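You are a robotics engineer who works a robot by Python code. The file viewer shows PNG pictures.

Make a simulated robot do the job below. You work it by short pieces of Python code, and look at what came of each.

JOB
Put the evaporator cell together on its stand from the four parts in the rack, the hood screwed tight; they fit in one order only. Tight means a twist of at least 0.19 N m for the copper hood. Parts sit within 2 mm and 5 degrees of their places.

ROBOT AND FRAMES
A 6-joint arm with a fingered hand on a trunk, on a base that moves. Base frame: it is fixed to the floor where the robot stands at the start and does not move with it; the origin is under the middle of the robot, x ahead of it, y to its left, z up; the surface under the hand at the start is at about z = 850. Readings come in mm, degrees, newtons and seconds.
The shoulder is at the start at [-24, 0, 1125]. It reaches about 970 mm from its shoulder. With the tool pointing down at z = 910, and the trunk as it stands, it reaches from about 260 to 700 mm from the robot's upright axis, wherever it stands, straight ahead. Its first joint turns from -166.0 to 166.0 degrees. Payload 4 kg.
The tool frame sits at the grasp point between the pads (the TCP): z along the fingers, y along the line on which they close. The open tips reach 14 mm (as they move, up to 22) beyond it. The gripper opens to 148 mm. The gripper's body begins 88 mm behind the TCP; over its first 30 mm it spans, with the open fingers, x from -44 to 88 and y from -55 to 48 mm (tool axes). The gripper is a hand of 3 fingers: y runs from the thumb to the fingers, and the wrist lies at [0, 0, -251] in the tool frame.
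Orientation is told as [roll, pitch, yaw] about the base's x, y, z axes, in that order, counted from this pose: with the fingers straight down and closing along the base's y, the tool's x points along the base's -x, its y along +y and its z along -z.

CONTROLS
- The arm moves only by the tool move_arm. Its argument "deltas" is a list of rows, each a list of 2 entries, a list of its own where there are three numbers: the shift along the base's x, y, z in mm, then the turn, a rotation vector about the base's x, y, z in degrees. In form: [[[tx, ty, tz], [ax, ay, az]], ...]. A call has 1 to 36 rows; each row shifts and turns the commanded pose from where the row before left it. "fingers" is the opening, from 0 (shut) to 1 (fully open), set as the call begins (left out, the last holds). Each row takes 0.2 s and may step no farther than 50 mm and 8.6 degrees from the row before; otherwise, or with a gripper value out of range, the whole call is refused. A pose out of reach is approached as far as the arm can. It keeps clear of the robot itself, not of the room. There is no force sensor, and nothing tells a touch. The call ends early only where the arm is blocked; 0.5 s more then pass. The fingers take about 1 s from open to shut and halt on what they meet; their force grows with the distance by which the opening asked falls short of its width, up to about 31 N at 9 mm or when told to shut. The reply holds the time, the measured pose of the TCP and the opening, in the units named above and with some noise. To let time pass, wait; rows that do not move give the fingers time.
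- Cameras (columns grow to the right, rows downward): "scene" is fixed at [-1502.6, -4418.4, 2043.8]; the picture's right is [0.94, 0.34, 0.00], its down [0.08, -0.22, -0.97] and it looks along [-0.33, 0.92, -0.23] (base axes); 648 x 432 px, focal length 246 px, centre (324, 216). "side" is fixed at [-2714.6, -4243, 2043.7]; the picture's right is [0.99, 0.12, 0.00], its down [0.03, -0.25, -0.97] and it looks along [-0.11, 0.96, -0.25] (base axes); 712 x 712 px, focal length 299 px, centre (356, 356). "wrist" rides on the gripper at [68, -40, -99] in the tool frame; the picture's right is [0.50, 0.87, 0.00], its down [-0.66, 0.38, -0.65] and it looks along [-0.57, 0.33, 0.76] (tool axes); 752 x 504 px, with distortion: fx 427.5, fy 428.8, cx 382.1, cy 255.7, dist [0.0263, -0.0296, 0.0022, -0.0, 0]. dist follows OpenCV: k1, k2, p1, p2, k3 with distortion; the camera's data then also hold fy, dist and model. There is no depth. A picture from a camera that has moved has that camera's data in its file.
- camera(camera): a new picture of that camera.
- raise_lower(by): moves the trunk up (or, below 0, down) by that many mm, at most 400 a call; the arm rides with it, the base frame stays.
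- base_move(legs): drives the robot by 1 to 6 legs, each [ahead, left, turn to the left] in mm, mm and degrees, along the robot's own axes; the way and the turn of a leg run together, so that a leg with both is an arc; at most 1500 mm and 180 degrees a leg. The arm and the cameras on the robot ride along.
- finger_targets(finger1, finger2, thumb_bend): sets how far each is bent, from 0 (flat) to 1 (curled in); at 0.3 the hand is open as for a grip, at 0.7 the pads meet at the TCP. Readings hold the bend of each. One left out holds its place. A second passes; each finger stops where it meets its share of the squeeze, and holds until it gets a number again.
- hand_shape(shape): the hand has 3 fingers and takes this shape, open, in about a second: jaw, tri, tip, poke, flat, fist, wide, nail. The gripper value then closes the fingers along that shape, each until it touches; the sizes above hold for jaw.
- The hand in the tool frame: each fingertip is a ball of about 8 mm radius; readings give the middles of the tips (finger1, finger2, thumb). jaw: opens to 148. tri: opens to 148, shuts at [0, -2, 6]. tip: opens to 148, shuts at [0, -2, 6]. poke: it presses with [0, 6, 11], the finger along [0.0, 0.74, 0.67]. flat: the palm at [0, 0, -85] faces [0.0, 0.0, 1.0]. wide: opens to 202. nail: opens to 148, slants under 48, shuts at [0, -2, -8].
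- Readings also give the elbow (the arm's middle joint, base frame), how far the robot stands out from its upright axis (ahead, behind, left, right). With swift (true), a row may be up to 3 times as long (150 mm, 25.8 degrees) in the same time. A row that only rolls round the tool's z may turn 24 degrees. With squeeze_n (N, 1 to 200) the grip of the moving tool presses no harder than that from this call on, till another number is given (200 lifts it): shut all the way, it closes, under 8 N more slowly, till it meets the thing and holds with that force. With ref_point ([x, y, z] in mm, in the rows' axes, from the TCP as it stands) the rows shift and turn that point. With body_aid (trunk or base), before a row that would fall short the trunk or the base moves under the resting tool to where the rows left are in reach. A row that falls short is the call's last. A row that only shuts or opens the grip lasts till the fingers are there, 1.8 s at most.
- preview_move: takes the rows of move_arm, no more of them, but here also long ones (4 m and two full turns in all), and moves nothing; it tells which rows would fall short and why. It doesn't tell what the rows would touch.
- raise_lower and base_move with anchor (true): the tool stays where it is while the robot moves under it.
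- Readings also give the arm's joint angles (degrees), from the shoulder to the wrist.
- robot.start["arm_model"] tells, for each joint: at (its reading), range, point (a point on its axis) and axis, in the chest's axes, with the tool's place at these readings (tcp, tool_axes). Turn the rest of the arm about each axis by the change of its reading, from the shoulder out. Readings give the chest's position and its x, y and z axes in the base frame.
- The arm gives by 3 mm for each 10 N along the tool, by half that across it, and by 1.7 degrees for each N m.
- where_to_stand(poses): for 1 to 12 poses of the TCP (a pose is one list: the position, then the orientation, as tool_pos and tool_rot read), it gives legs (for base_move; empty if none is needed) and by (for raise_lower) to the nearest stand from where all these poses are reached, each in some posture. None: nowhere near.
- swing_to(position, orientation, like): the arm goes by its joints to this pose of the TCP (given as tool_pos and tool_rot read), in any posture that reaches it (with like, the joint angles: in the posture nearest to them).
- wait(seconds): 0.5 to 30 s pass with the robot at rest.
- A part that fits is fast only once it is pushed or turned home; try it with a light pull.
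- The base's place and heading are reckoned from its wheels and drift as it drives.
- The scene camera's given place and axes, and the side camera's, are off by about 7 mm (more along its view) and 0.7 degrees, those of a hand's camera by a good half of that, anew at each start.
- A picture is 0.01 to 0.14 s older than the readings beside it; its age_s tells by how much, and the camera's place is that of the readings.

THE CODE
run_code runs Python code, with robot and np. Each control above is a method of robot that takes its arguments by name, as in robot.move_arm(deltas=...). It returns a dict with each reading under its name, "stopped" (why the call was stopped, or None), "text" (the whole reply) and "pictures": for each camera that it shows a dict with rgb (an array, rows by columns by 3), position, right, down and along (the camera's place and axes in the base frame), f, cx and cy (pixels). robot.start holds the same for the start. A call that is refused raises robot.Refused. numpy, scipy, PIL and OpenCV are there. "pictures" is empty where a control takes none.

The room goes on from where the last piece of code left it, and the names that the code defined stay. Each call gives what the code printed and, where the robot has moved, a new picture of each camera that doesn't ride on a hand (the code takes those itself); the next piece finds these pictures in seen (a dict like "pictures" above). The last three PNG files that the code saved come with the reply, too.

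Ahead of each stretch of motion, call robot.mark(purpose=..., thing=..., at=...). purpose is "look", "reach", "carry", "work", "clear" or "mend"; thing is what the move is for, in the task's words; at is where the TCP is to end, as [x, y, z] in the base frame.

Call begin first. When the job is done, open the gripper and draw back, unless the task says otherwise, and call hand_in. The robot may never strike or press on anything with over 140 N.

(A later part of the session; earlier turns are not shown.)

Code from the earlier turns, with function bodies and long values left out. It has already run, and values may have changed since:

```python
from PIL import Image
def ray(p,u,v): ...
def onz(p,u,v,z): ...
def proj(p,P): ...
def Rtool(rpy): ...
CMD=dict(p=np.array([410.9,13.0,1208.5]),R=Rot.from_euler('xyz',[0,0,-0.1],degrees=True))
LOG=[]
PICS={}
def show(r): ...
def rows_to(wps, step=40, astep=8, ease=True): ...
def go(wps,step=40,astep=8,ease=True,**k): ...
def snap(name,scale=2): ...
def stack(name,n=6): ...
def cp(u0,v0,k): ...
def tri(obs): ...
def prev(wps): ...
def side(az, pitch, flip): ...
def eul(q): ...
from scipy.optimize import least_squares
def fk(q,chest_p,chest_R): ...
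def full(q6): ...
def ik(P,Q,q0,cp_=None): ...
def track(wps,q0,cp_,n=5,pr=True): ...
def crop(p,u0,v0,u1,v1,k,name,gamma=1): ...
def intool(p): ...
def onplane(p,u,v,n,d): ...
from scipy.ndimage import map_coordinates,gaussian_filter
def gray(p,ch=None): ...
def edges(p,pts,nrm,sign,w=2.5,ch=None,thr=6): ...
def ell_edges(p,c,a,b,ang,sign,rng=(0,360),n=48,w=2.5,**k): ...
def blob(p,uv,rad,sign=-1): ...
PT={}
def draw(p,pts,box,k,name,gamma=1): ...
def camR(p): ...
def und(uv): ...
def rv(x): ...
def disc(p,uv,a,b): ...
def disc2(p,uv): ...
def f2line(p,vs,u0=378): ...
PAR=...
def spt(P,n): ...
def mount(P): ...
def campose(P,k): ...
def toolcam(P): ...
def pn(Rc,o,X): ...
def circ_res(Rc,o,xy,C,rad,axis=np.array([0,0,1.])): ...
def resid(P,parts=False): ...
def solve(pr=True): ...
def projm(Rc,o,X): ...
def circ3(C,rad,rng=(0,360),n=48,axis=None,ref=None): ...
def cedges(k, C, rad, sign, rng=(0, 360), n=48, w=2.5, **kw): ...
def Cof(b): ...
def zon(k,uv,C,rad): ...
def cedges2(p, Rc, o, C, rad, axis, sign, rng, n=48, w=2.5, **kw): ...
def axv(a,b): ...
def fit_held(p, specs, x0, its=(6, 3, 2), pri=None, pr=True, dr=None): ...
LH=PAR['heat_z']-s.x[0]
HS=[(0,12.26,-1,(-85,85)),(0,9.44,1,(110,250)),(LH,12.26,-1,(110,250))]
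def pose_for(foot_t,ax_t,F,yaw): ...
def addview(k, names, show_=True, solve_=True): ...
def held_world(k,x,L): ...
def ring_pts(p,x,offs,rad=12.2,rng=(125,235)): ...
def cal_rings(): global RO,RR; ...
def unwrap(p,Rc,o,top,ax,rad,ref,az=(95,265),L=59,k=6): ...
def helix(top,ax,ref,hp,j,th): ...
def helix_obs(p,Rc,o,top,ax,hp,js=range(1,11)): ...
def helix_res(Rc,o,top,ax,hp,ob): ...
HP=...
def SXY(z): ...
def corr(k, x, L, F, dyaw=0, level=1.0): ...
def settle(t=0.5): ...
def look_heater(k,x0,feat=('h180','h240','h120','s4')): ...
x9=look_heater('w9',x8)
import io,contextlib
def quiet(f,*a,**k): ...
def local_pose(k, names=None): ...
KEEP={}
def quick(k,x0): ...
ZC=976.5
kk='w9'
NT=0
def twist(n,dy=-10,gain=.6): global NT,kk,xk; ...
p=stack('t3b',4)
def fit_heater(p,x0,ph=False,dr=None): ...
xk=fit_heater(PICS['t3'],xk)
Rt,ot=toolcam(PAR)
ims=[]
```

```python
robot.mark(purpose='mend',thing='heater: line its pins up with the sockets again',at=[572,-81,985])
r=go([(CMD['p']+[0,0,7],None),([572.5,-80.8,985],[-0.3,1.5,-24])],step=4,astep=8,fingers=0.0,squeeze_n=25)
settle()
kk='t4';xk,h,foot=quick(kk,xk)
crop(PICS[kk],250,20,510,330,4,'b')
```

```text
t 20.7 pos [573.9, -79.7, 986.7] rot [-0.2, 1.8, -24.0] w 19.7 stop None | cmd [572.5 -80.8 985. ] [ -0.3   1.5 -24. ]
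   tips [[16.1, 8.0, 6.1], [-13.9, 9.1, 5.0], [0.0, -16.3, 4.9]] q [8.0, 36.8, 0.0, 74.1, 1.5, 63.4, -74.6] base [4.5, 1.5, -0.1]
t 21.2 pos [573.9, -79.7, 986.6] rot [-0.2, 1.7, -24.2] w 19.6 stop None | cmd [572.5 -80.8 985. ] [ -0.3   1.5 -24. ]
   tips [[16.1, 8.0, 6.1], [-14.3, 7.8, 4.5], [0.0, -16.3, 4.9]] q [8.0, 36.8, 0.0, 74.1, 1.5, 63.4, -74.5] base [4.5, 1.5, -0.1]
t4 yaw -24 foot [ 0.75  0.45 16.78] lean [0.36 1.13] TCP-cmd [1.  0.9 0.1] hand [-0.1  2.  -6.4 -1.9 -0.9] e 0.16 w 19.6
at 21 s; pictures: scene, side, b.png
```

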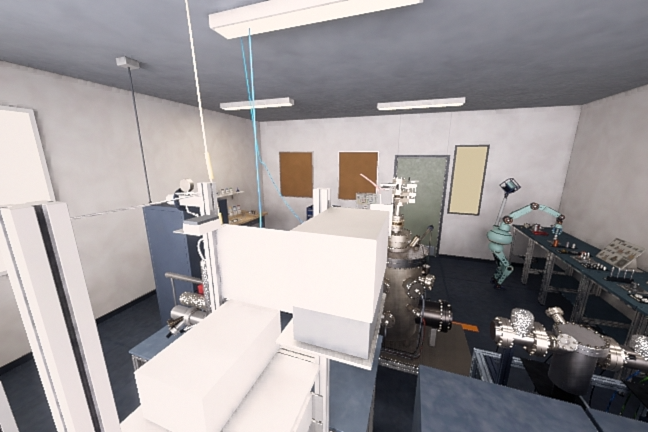

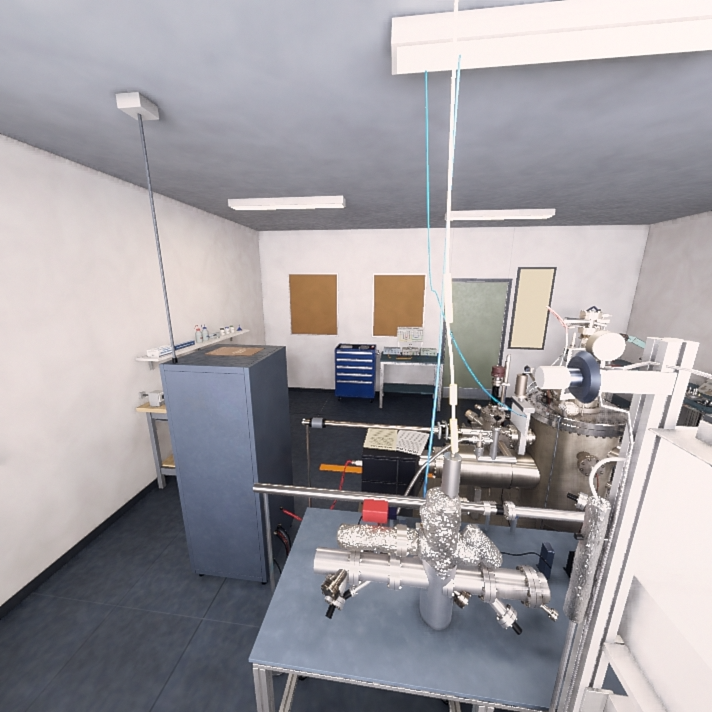

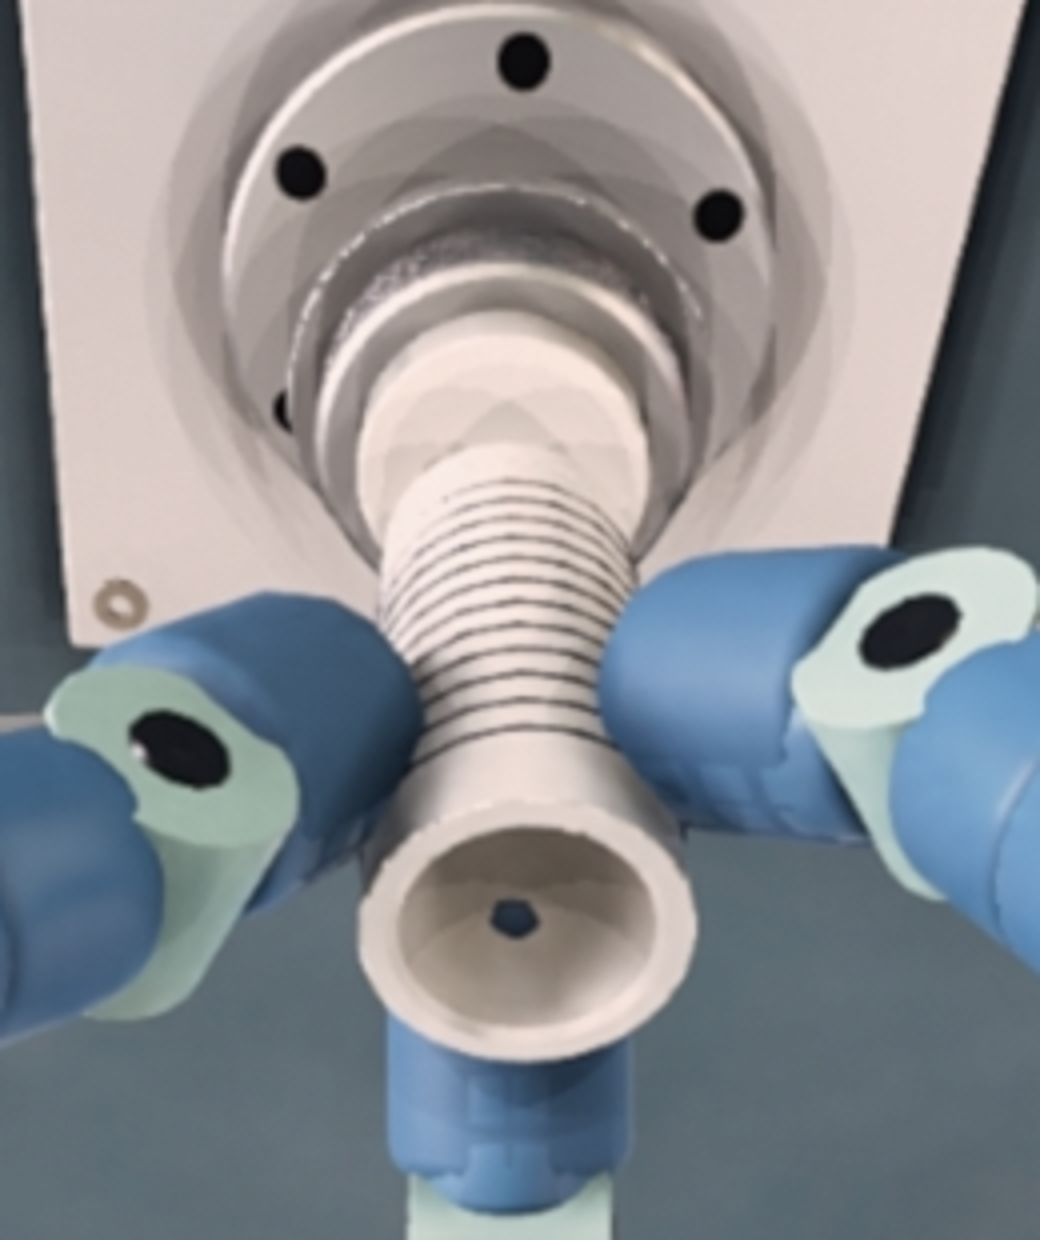

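```python
robot.mark(purpose='work',thing='heater: plug it into the stand',at=[572,-81,969])
AIM=np.array([-0.35,0.1,0])
P_,e_=corr(kk,xk,LH,SXY(PAR['pz']+11.5)+AIM);print(P_,e_)
r=go([(P_,e_)],step=3)
kk='t5';xk,h,foot=quick(kk,xk)
```

```text
TCP [573.54 -79.95 985.08] [ -0.3    1.76 -24.06] top [574.64 -78.25 991.5 ] foot [574.29 -79.38 934.08] stand 573.54 -79.83 917.29
[571.08444909 -82.15233707 979.68951229] [  0.8755295    1.63506861 -23.96784198]
t 22.2 pos [571.3, -80.5, 979.6] rot [0.7, 1.6, -24.1] w 19.6 stop None | cmd [571.1 -82.2 979.7] [  0.9   1.6 -24. ]
   tips [[12.4, 12.2, 4.8], [-16.7, 6.1, 4.9], [0.0, -16.3, 4.9]] q [8.5, 36.5, 0.0, 75.5, 2.5, 61.7, -75.6] base [4.5, 1.5, -0.1]
t5 yaw -24 foot [-1.2   0.41 12.2 ] lean [ 2.33 -1.6 ] TCP-cmd [0.2 0.7 0.7] hand [-2.7  1.9 -6.5  1.3 -0.2] e 0.09 w 19.6
at 22 s; pictures: scene, side
```

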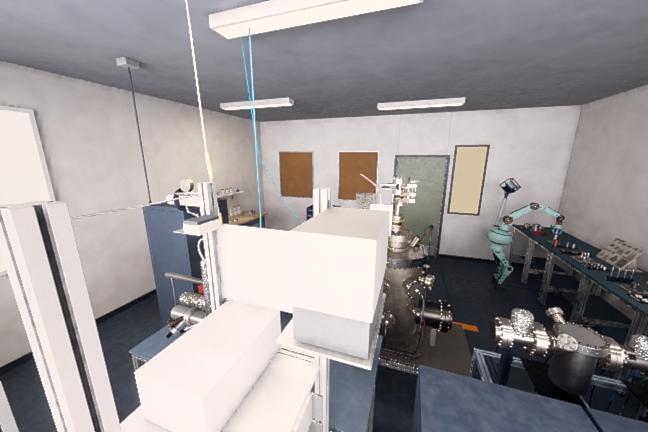

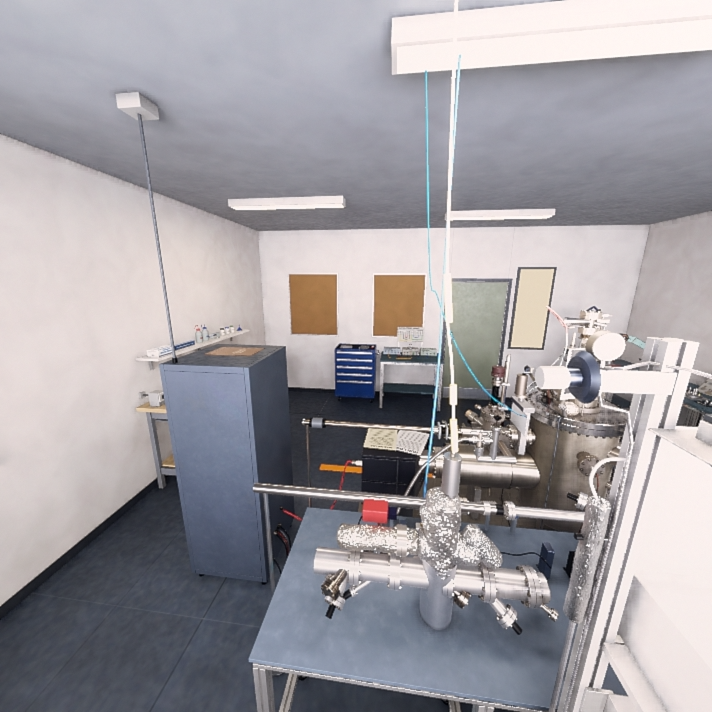

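```python
for i in range(6):
    r=robot.wait(seconds=0.5);LOG.append(r);print(r['time'],r['fingertips'],r['bend'])
    kk='u%d'%i;xk,h,foot=quick(kk,xk)
crop(PICS[kk],250,20,510,330,4,'b')
```

```text
22.7 [[13.3, 11.8, 4.9], [-16.3, 6.1, 4.8], [0.0, -16.3, 4.9]] [0.66, 0.65, 0.65]
u0 yaw -24 foot [-1.41  0.17 11.91] lean [ 2.08 -1.5 ] TCP-cmd [0.3 0.6 0.6] hand [-2.3  1.6 -6.4  1.  -0.2] e 0.10 w 19.7
23.2 [[14.7, 10.0, 4.7], [-13.6, 9.2, 4.9], [0.0, -16.3, 4.9]] [0.65, 0.66, 0.65]
u1 yaw -24 foot [-1.39  0.22 11.96] lean [ 0.71 -0.8 ] TCP-cmd [0.3 0.6 0.6] hand [-0.8  1.8 -6.4 -0.5 -0.3] e 0.10 w 20.0
23.7 [[16.4, 7.1, 5.1], [-12.4, 11.2, 5.1], [0.0, -16.3, 4.9]] [0.65, 0.66, 0.65]
u2 yaw -24 foot [-1.15  0.41 12.17] lean [-0.35 -0.71] TCP-cmd [0.3 0.6 0.6] hand [ 0.1  1.7 -6.6 -1.5  0.1] e 0.11 w 20.0
24.2 [[16.1, 7.2, 4.9], [-13.8, 9.2, 4.7], [0.0, -16.3, 4.9]] [0.65, 0.66, 0.65]
u3 yaw -24 foot [-1.01  0.28 12.16] lean [-0.17 -0.73] TCP-cmd [0.3 0.6 0.6] hand [-0.2  1.7 -6.6 -1.3  0. ] e 0.11 w 19.9
24.7 [[16.1, 7.2, 4.9], [-13.8, 9.2, 4.7], [0.0, -16.3, 4.9]] [0.65, 0.66, 0.65]
u4 yaw -24 foot [-0.93  0.3  12.14] lean [-0.11 -0.6 ] TCP-cmd [0.3 0.6 0.6] hand [-0.3  1.9 -6.6 -1.3 -0.1] e 0.10 w 19.9
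25.2 [[16.1, 7.2, 4.9], [-13.8, 9.2, 4.7], [0.0, -14.8, 5.7]] [0.65, 0.66, 0.65]
u5 yaw -24 foot [-0.87  0.45 12.13] lean [-0.13 -0.67] TCP-cmd [0.3 0.6 0.6] hand [-0.3  1.9 -6.6 -1.3 -0. ] e 0.10 w 19.7
at 25 s; pictures: scene, side, b.png
```

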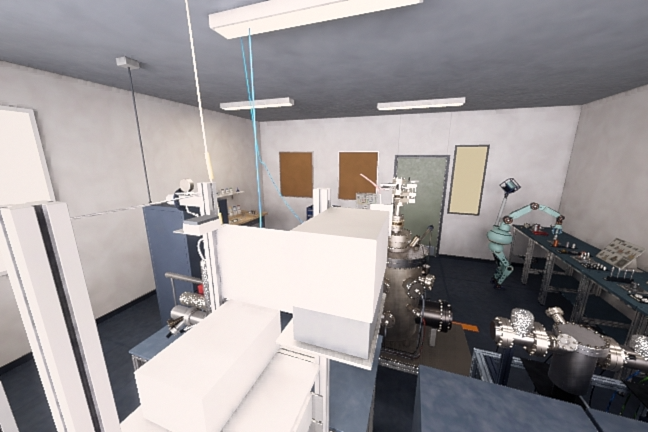

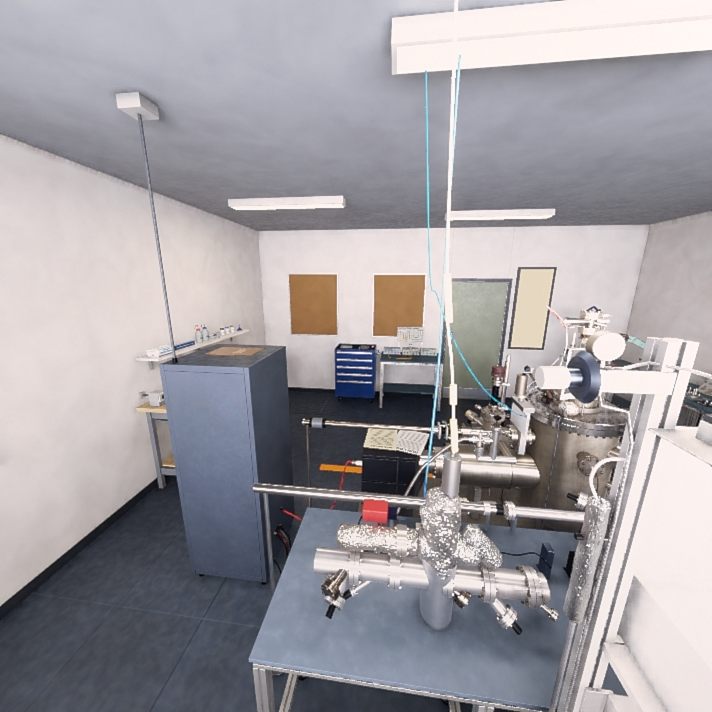

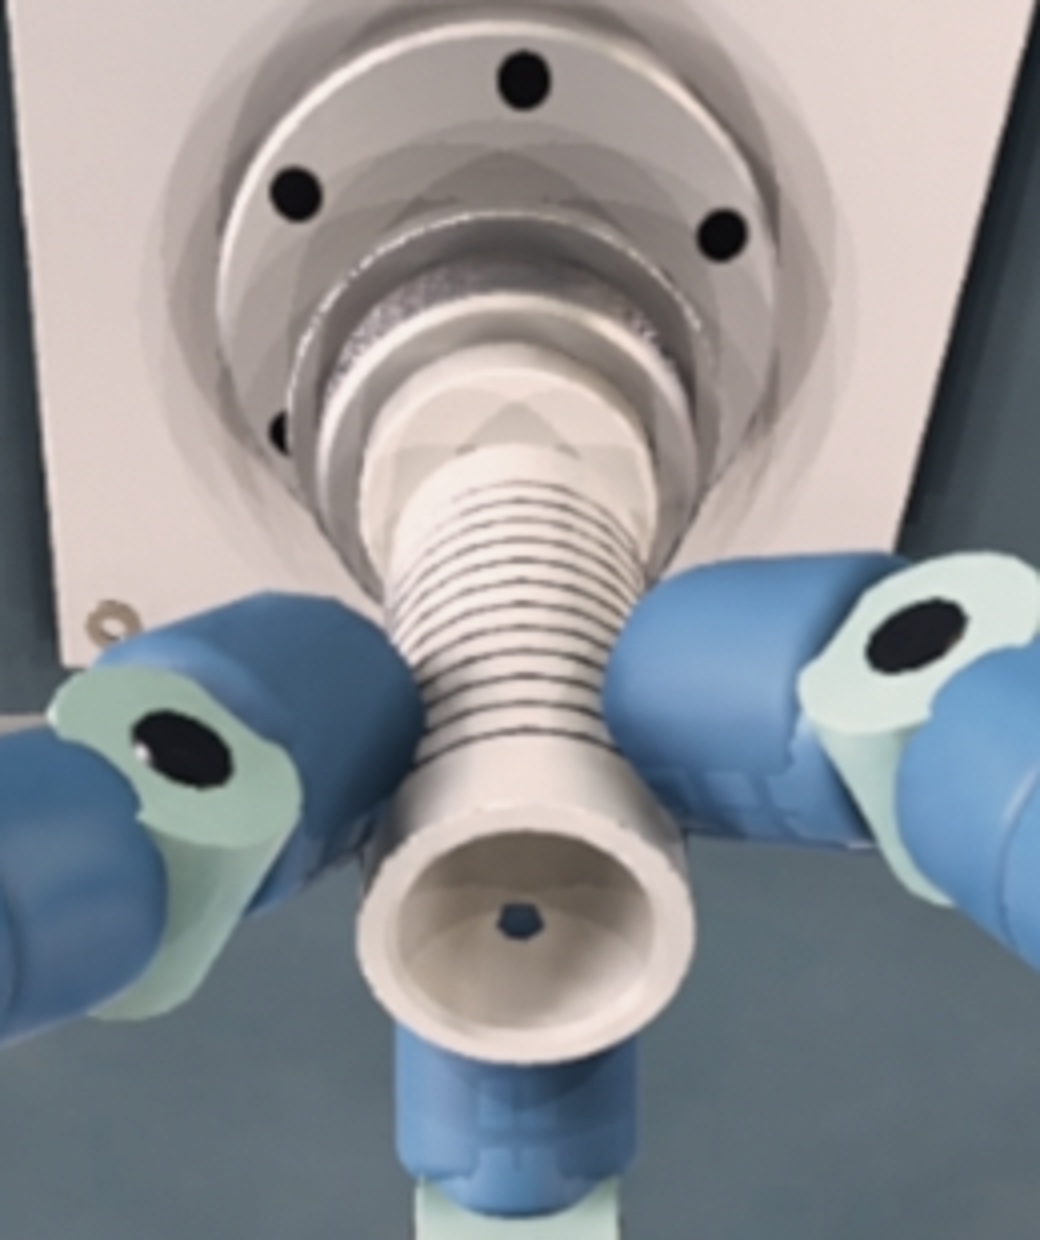

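```python
P_,e_=corr(kk,xk,LH,SXY(PAR['pz']+11)+AIM,level=0.6)
r=go([(P_,e_),(P_+[0,0,-5],None)],step=2)
kk='t6';xk,h,foot=quick(kk,xk)
crop(PICS[kk],250,20,510,330,4,'b')
```

```text
TCP [571.35 -81.54 980.25] [  0.71   1.46 -24.08] top [572.54 -80.06 986.84] foot [572.67 -79.38 929.42] stand 573.54 -79.83 917.29
t 26.7 pos [572.4, -82.7, 977.9] rot [0.8, 1.4, -24.1] w 19.9 stop None | cmd [571.7 -82.1 973.6] [  0.5   1.5 -24. ]
   tips [[13.2, 10.0, 4.2], [-14.7, 6.9, 5.4], [0.0, -14.8, 5.7]] q [8.6, 36.9, 0.0, 75.4, 2.6, 61.4, -75.7] base [4.5, 1.5, -0.1]
t6 yaw -24 foot [-0.03  0.73 10.38] lean [ 1.48 -2.1 ] TCP-cmd [ 0.6 -0.   3.9] hand [-1.9  2.1 -7.6  0.8  0.5] e 0.16 w 19.9
at 27 s; pictures: scene, side, b.png
```

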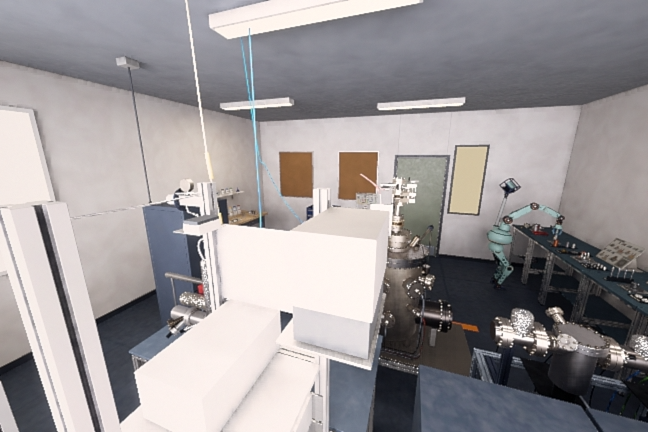

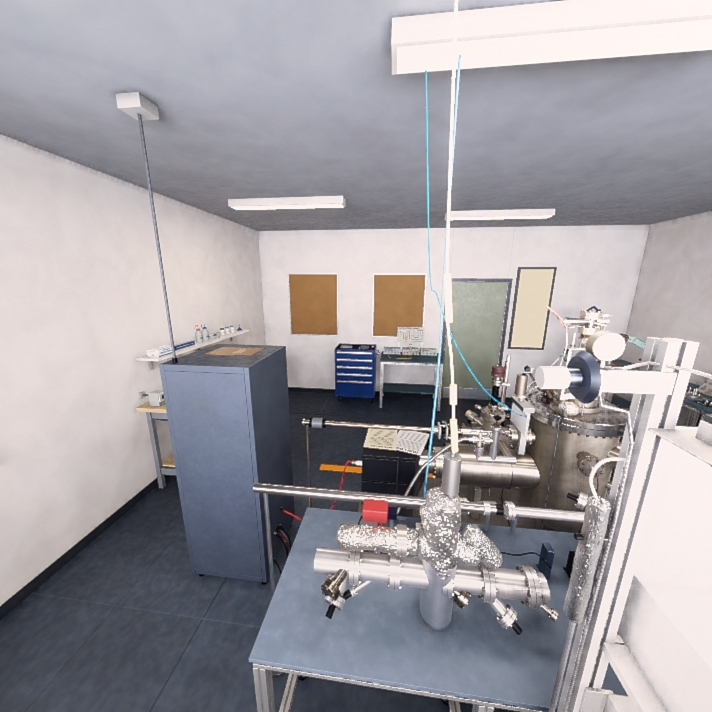

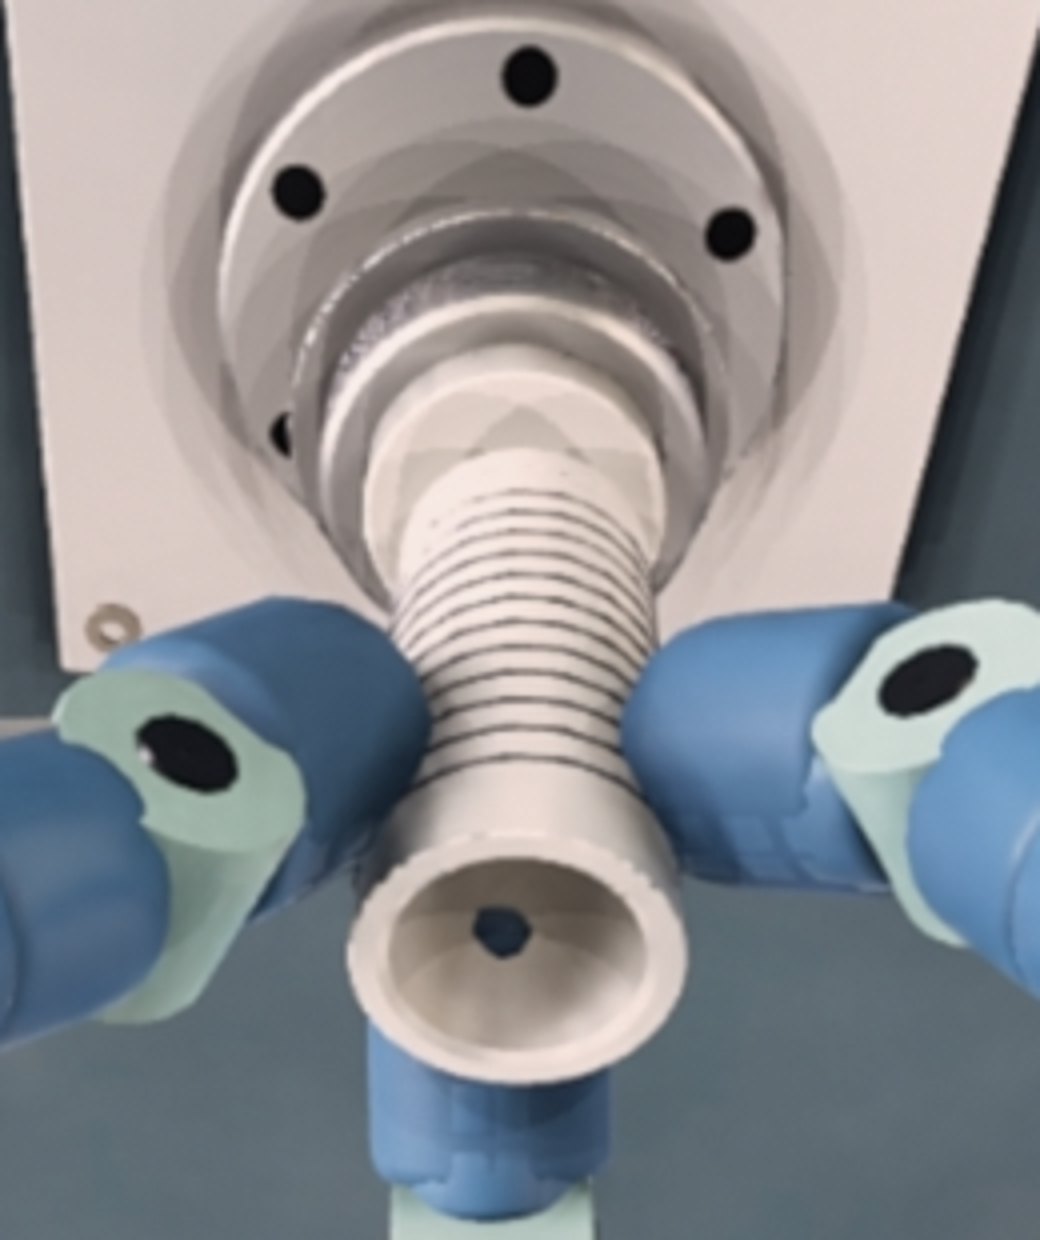

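```python
AIM=np.array([-0.1,0.0,0]);LP=LH+10.2
def quick(k,x0):
    p=quiet(stack,k,2);e=local_pose(k);x=quiet(fit_heater,p,x0);tp,T,top,foot=quiet(held_world,k,x,LH)
    tip=top+(foot-top)*LP/LH
    print(k,'yaw %.0f'%eul(CMD['R'])[2],'h %.2f'%(foot[2]-PAR['pz']),'tip',(tip-SXY(0))[:2].round(2),'lean',(top-foot)[:2].round(1),'TCP-cmd',(tp-CMD['p']).round(1),'hand',x.round(1),'e %.2f'%e,'w',LOG[-1]['grip_width'])
    return x,foot[2]-PAR['pz'],tip
NT=6
def twist(n,dy=8,gain=.5,lev=.25,lim=1.8):
    global xk,kk,NT
    for i in range(n):
        tp,T,top,tip=quiet(held_world,kk,xk,LP);F=tip+gain*(SXY(tip[2])+AIM-tip)
        P_,e_=quiet(corr,kk,xk,LP,F,dy,level=lev);P_[2]=ZC
        quiet(go,[(P_,e_)],astep=4.3,ease=False);NT+=1;kk='t%d'%NT
        xk,h,tip=quick(kk,xk)
        if h<9.4 or np.linalg.norm(tip[:2]-SXY(0)[:2])>lim: break
ZC=976.2
twist(5)
crop(PICS[kk],250,20,510,330,4,'b')
```

```text
t7 yaw -16 h 9.73 tip [0.21 0.13] lean [ 0.2 -1.4] TCP-cmd [ 1.  -0.4  1.2] hand [-0.8  1.7 -7.1 -0.3  1. ] e 0.11 w 19.7
t8 yaw -8 h 10.02 tip [0.1  0.25] lean [-0.1 -0.5] TCP-cmd [0.2 0.2 1.5] hand [-1.1  1.9 -7.1 -0.6  0.7] e 0.07 w 19.7
t9 yaw 0 h -10.91 tip [ 7.14 12.65] lean [ 4.5 -4. ] TCP-cmd [ 0.6 -0.1  0.3] hand [-13.5  10.7  12.7   3.5   4.3] e 0.02 w 19.1
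at 29 s; pictures: scene, side, b.png
```

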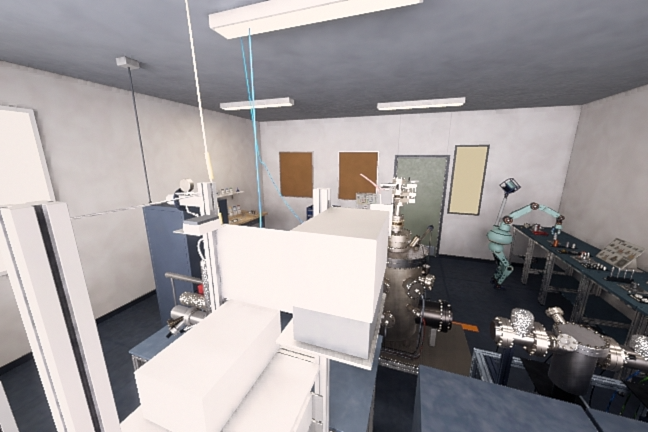

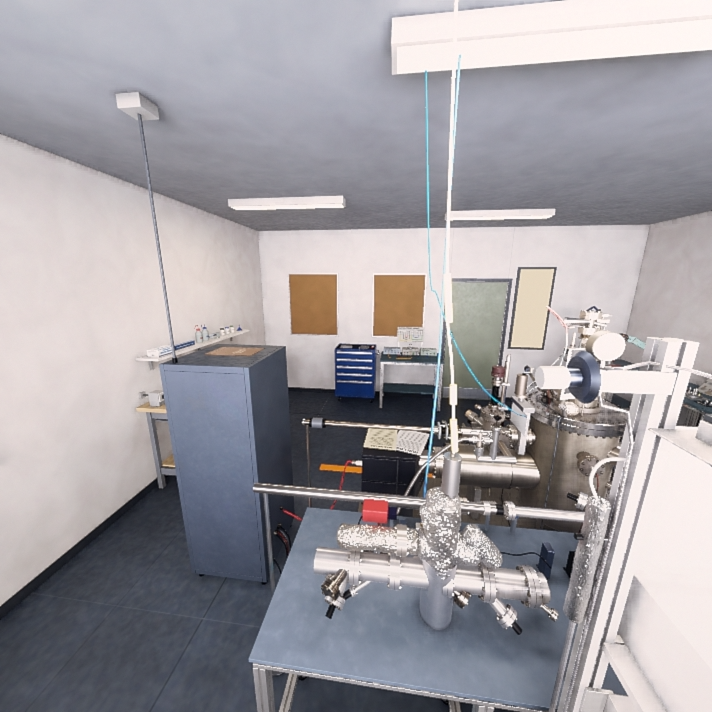

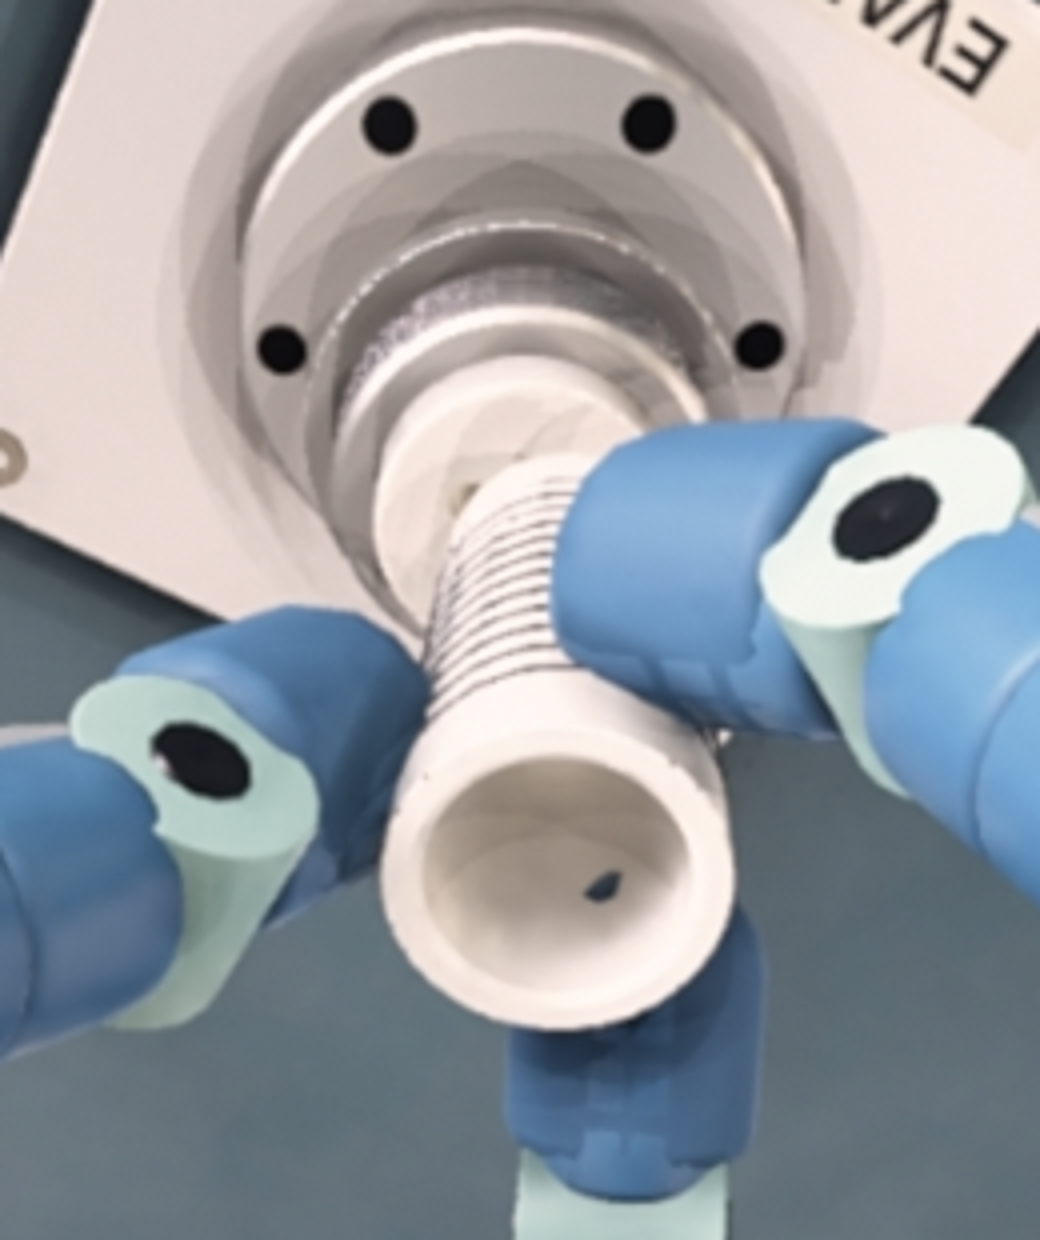

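```python
for r in LOG[-4:]: print(r['time'],r['fingertips'],r['bend'],r['grip_width'])
p=PICS['t9']
Image.fromarray(p['rgb']).resize((1504,1008),Image.LANCZOS).save('a.png')
def top_guess(p,uv,z=-7):
    Rt,ot=toolcam(PAR);d=Rt@np.r_[und([uv])[0],1];return ot+d*(z-ot[2])/d[2]
x0=np.r_[top_guess(p,(250+558/4,20+875/4)),-4,4];print(x0)
x=fit_held(p,[(0,12.26,-1,(-85,85)),(0,9.44,1,(110,250)),(LH,12.26,-1,(130,180),dict(thr=2))],x0,its=(4,3,2),dr=((320,100,460,300),6,'b'))
_=held_world('t9',x,LH)
```

```text
26.7 [[13.2, 10.0, 4.2], [-14.7, 6.9, 5.4], [0.0, -14.8, 5.7]] [0.66, 0.66, 0.65] 19.9
27.6 [[16.0, 10.4, 4.8], [-13.4, 8.0, 4.9], [0.0, -14.8, 5.7]] [0.65, 0.66, 0.65] 19.7
28.5 [[14.9, 11.5, 5.1], [-14.8, 7.2, 5.2], [0.0, -14.8, 5.7]] [0.65, 0.66, 0.65] 19.7
29.4 [[23.6, -1.6, 5.3], [-1.5, 15.6, 1.5], [0.7, -12.6, 4.0]] [0.64, 0.71, 0.66] 19.1
[ 5.95185532  1.05756413 -7.         -4.          4.        ]
top [ 6.67  0.28 -8.87] tilt [-4.39  5.2 ] sd [0.19 0.13 0.28 0.27 0.21] rms px [0.52, 0.57, 1.13]
TCP [572.74 -82.45 976.54] [-0.31  1.04 -0.13] top [566.23 -82.11 985.53] foot [569.58 -77.23 928.4 ] stand 573.54 -79.83 917.29
at 29 s; pictures: a.png, b.png
```

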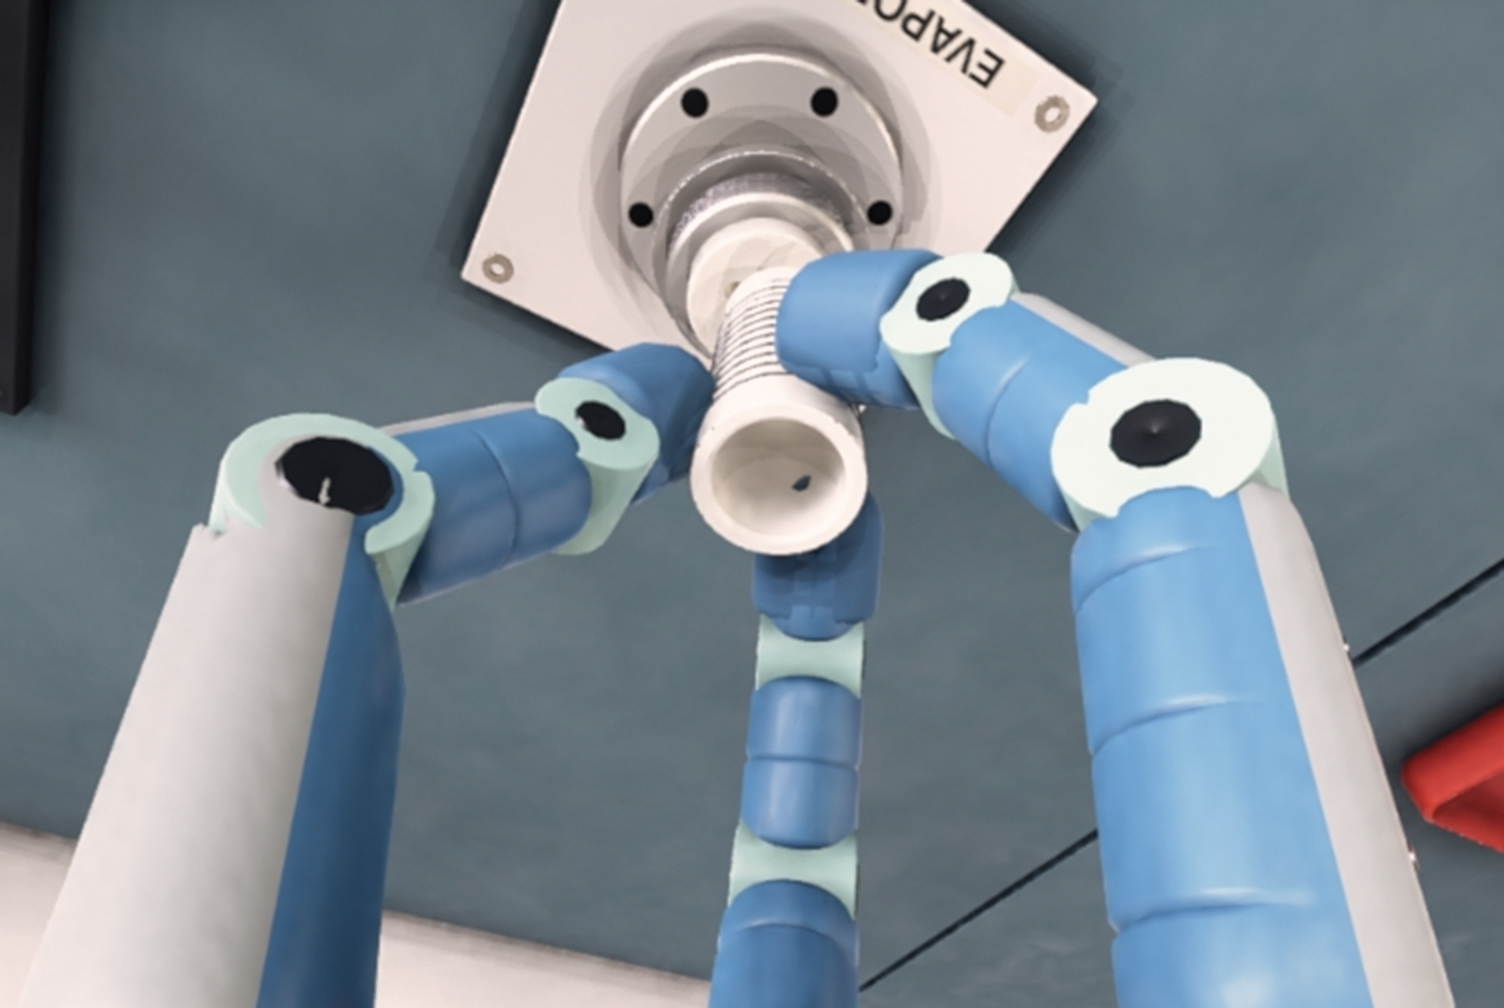

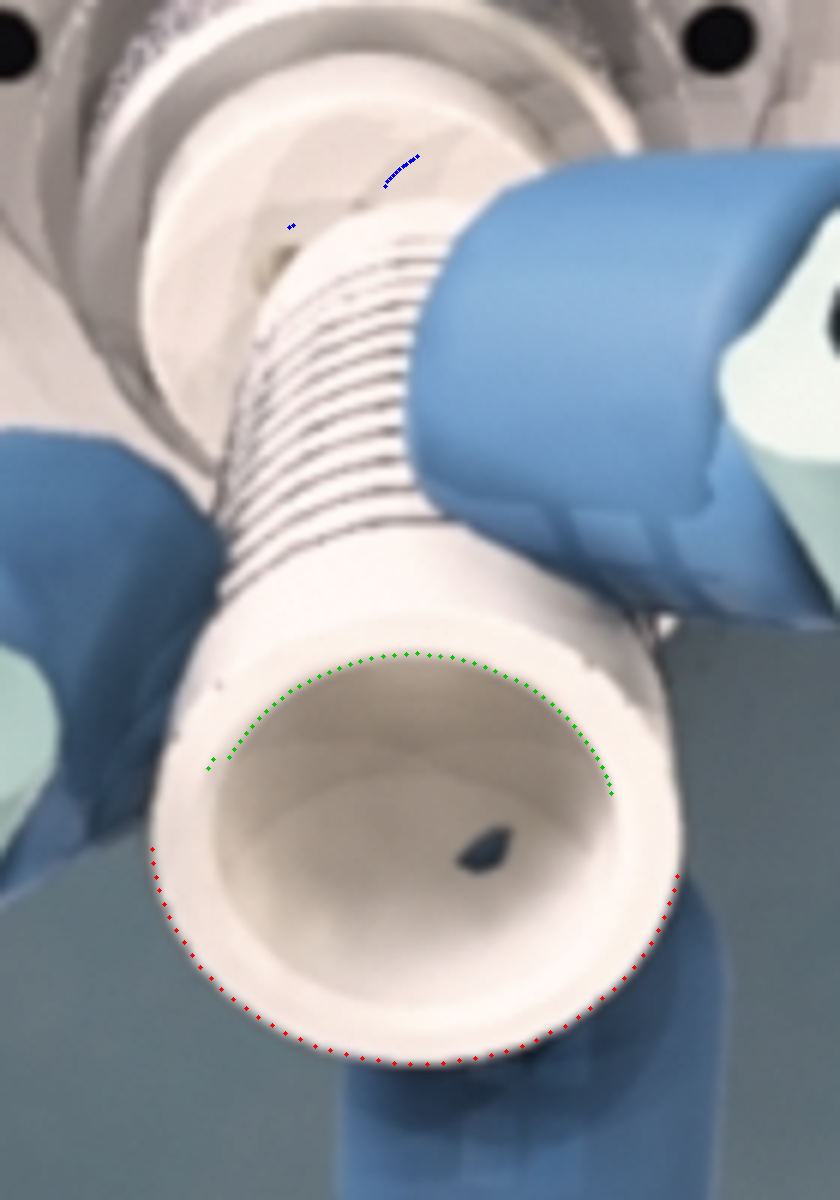

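```python
robot.mark(purpose='mend',thing='heater: let the grip settle',at=[572,-82,984])
r=go([(CMD['p']+[0,0,8],None)],step=4,fingers=0.0,squeeze_n=9)
for i in range(3):
    r=robot.wait(seconds=0.5);LOG.append(r);print(r['time'],r['fingertips'],r['bend'],r['grip_width'])
p=stack('v0',4)
Image.fromarray(p['rgb']).resize((1504,1008),Image.LANCZOS).save('a.png')
crop(p,310,80,470,300,6,'b')
```

```text
t 30.5 pos [572.5, -81.6, 984.4] rot [-0.3, 1.0, 0.1] w 3.6 stop None | cmd [572.2 -82.3 984.2] [-0.3  0.8  0. ]
   tips [[8.8, 5.6, 5.6], [-9.1, 5.6, 6.4], [0.4, -9.2, 5.9]] q [7.9, 36.2, 0.0, 75.4, 0.7, 61.8, -98.2] base [4.5, 1.5, -0.1]
31.0 [[5.3, 4.2, 7.4], [-5.9, 4.5, 7.2], [0.1, -5.8, 7.1]] [0.7, 0.7, 0.7] 0.1
31.5 [[6.4, 3.7, 5.7], [-6.4, 4.2, 5.4], [0.1, -4.8, 7.2]] [0.7, 0.7, 0.7] 0.1
32.0 [[6.4, 3.7, 5.7], [-6.4, 4.2, 5.4], [0.1, -4.8, 7.2]] [0.7, 0.7, 0.7] 0.1
pos sd [0. 0. 0.] dir sd [0. 0. 0.]
[ 506.5 -121.8 1084. ] taken
at 32 s; pictures: scene, side, a.png, b.png
```

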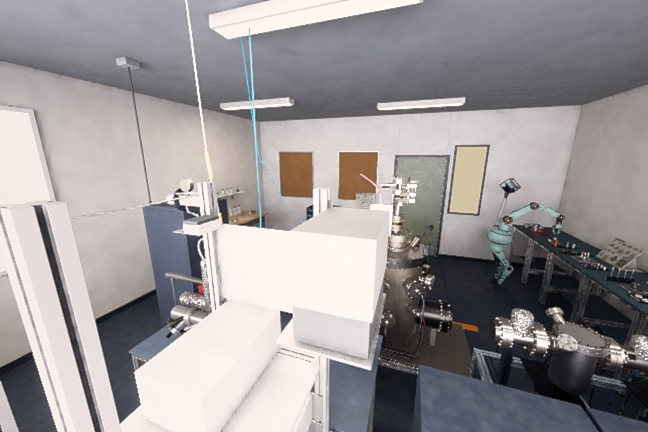

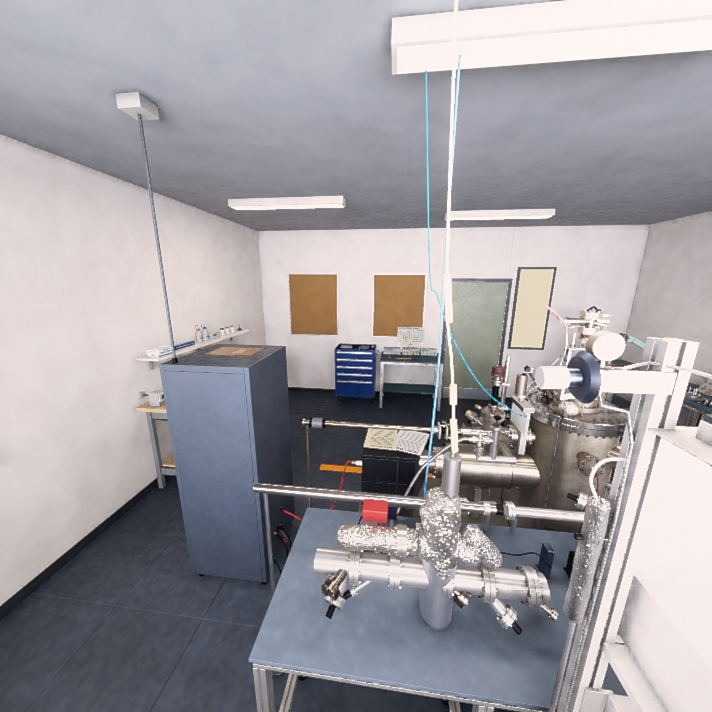

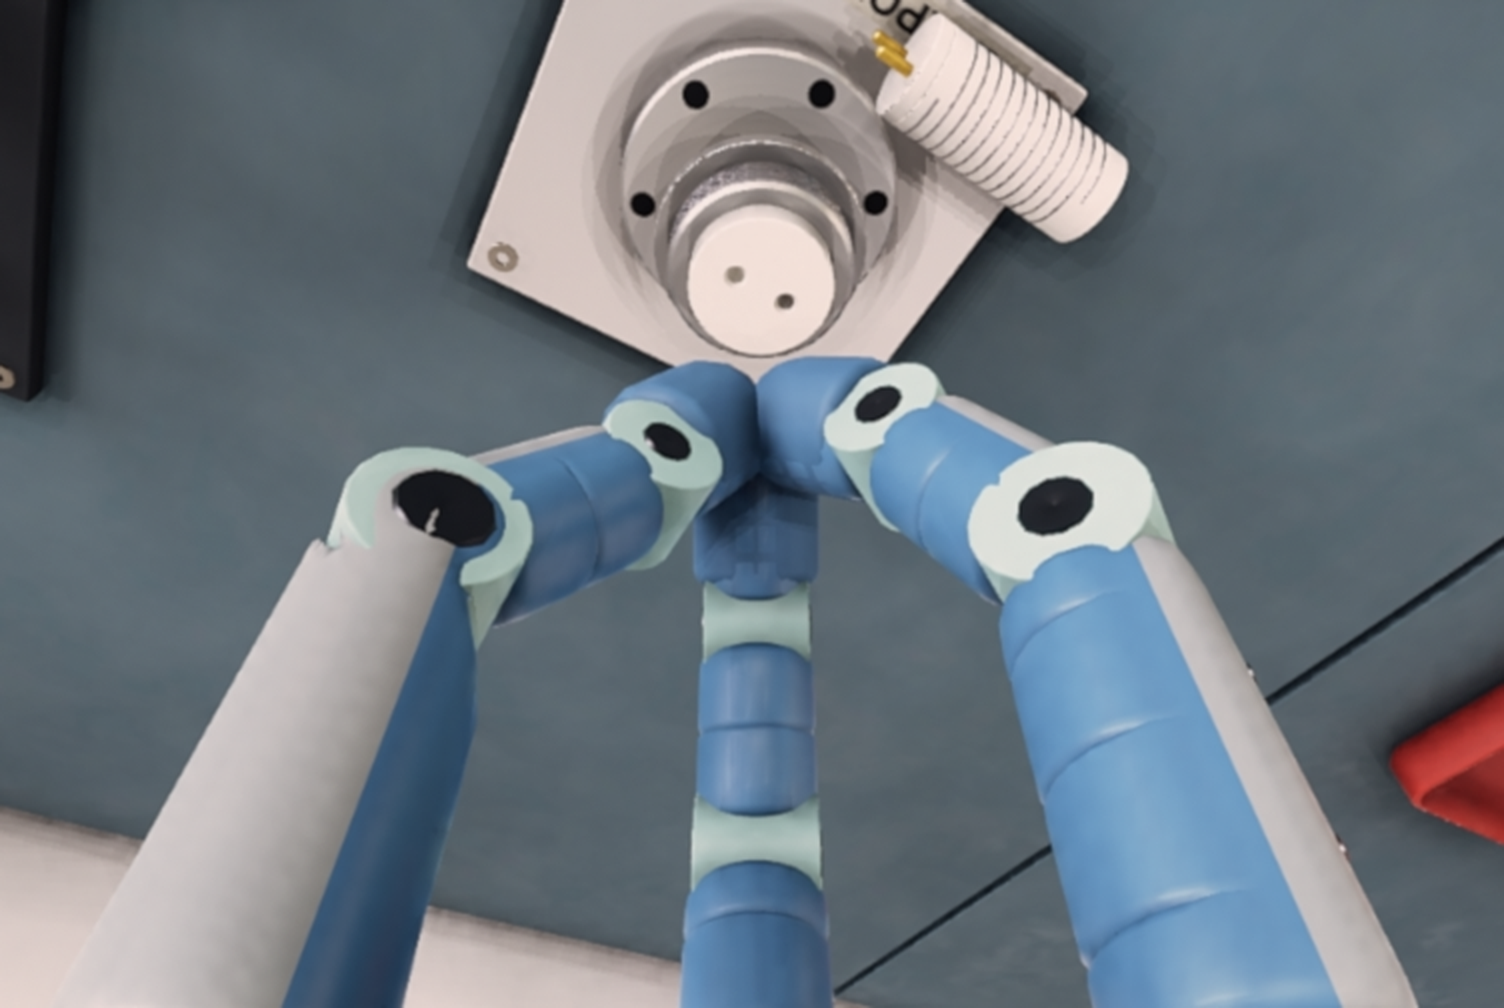

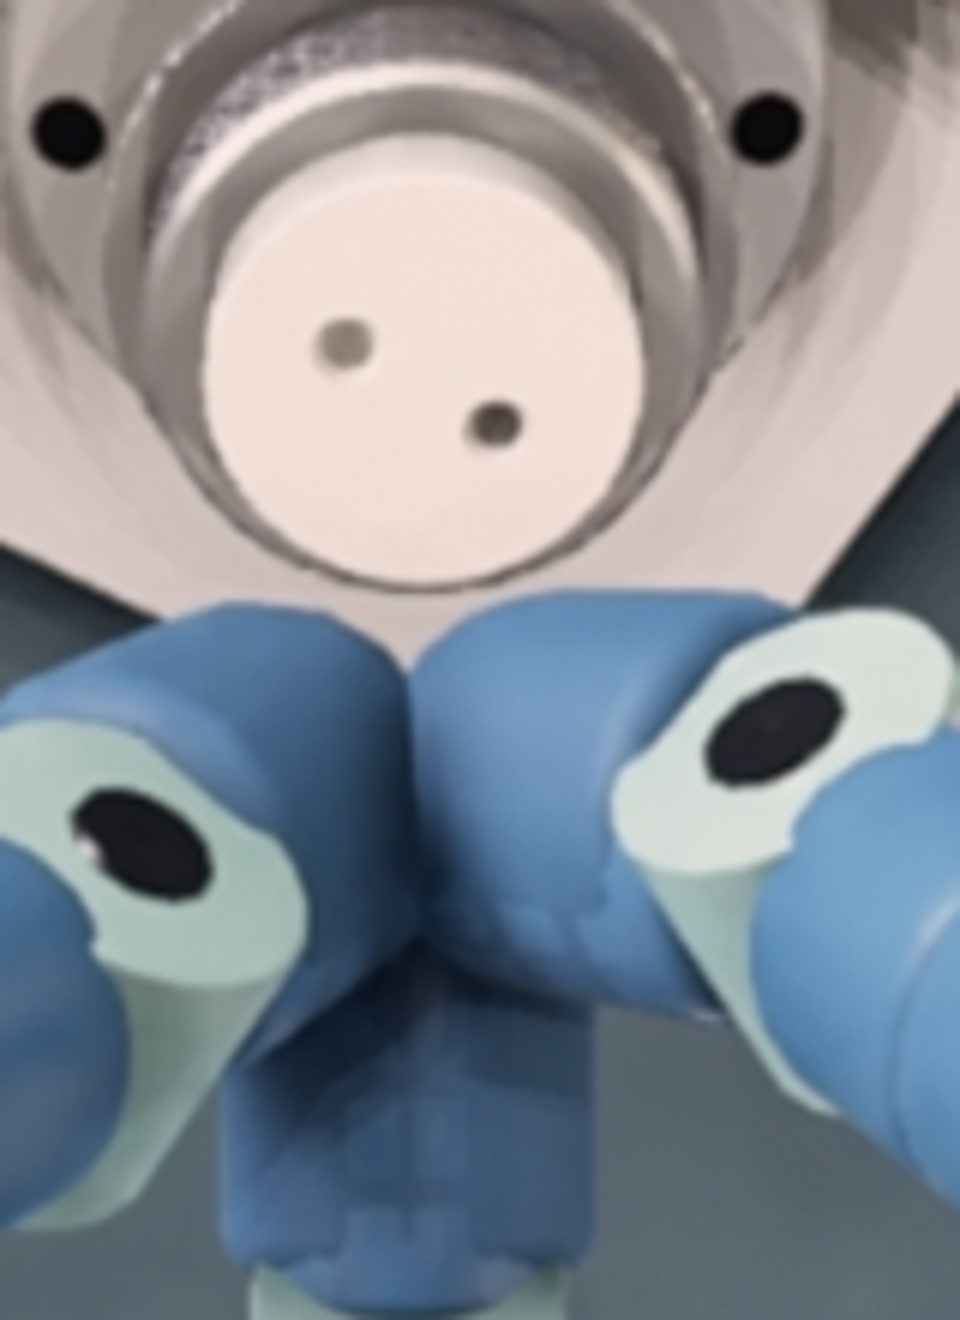

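```python
r=robot.wait(seconds=1.0);LOG.append(r)
p=stack('v1',8)
crop(p,410,0,590,140,8,'a');crop(PICS['v0'],410,0,590,140,8,'b')
```

```text
pos sd [0. 0. 0.] dir sd [0. 0. 0.]
[ 506.5 -121.8 1084. ] taken
at 33 s; pictures: scene, side, a.png, b.png
```

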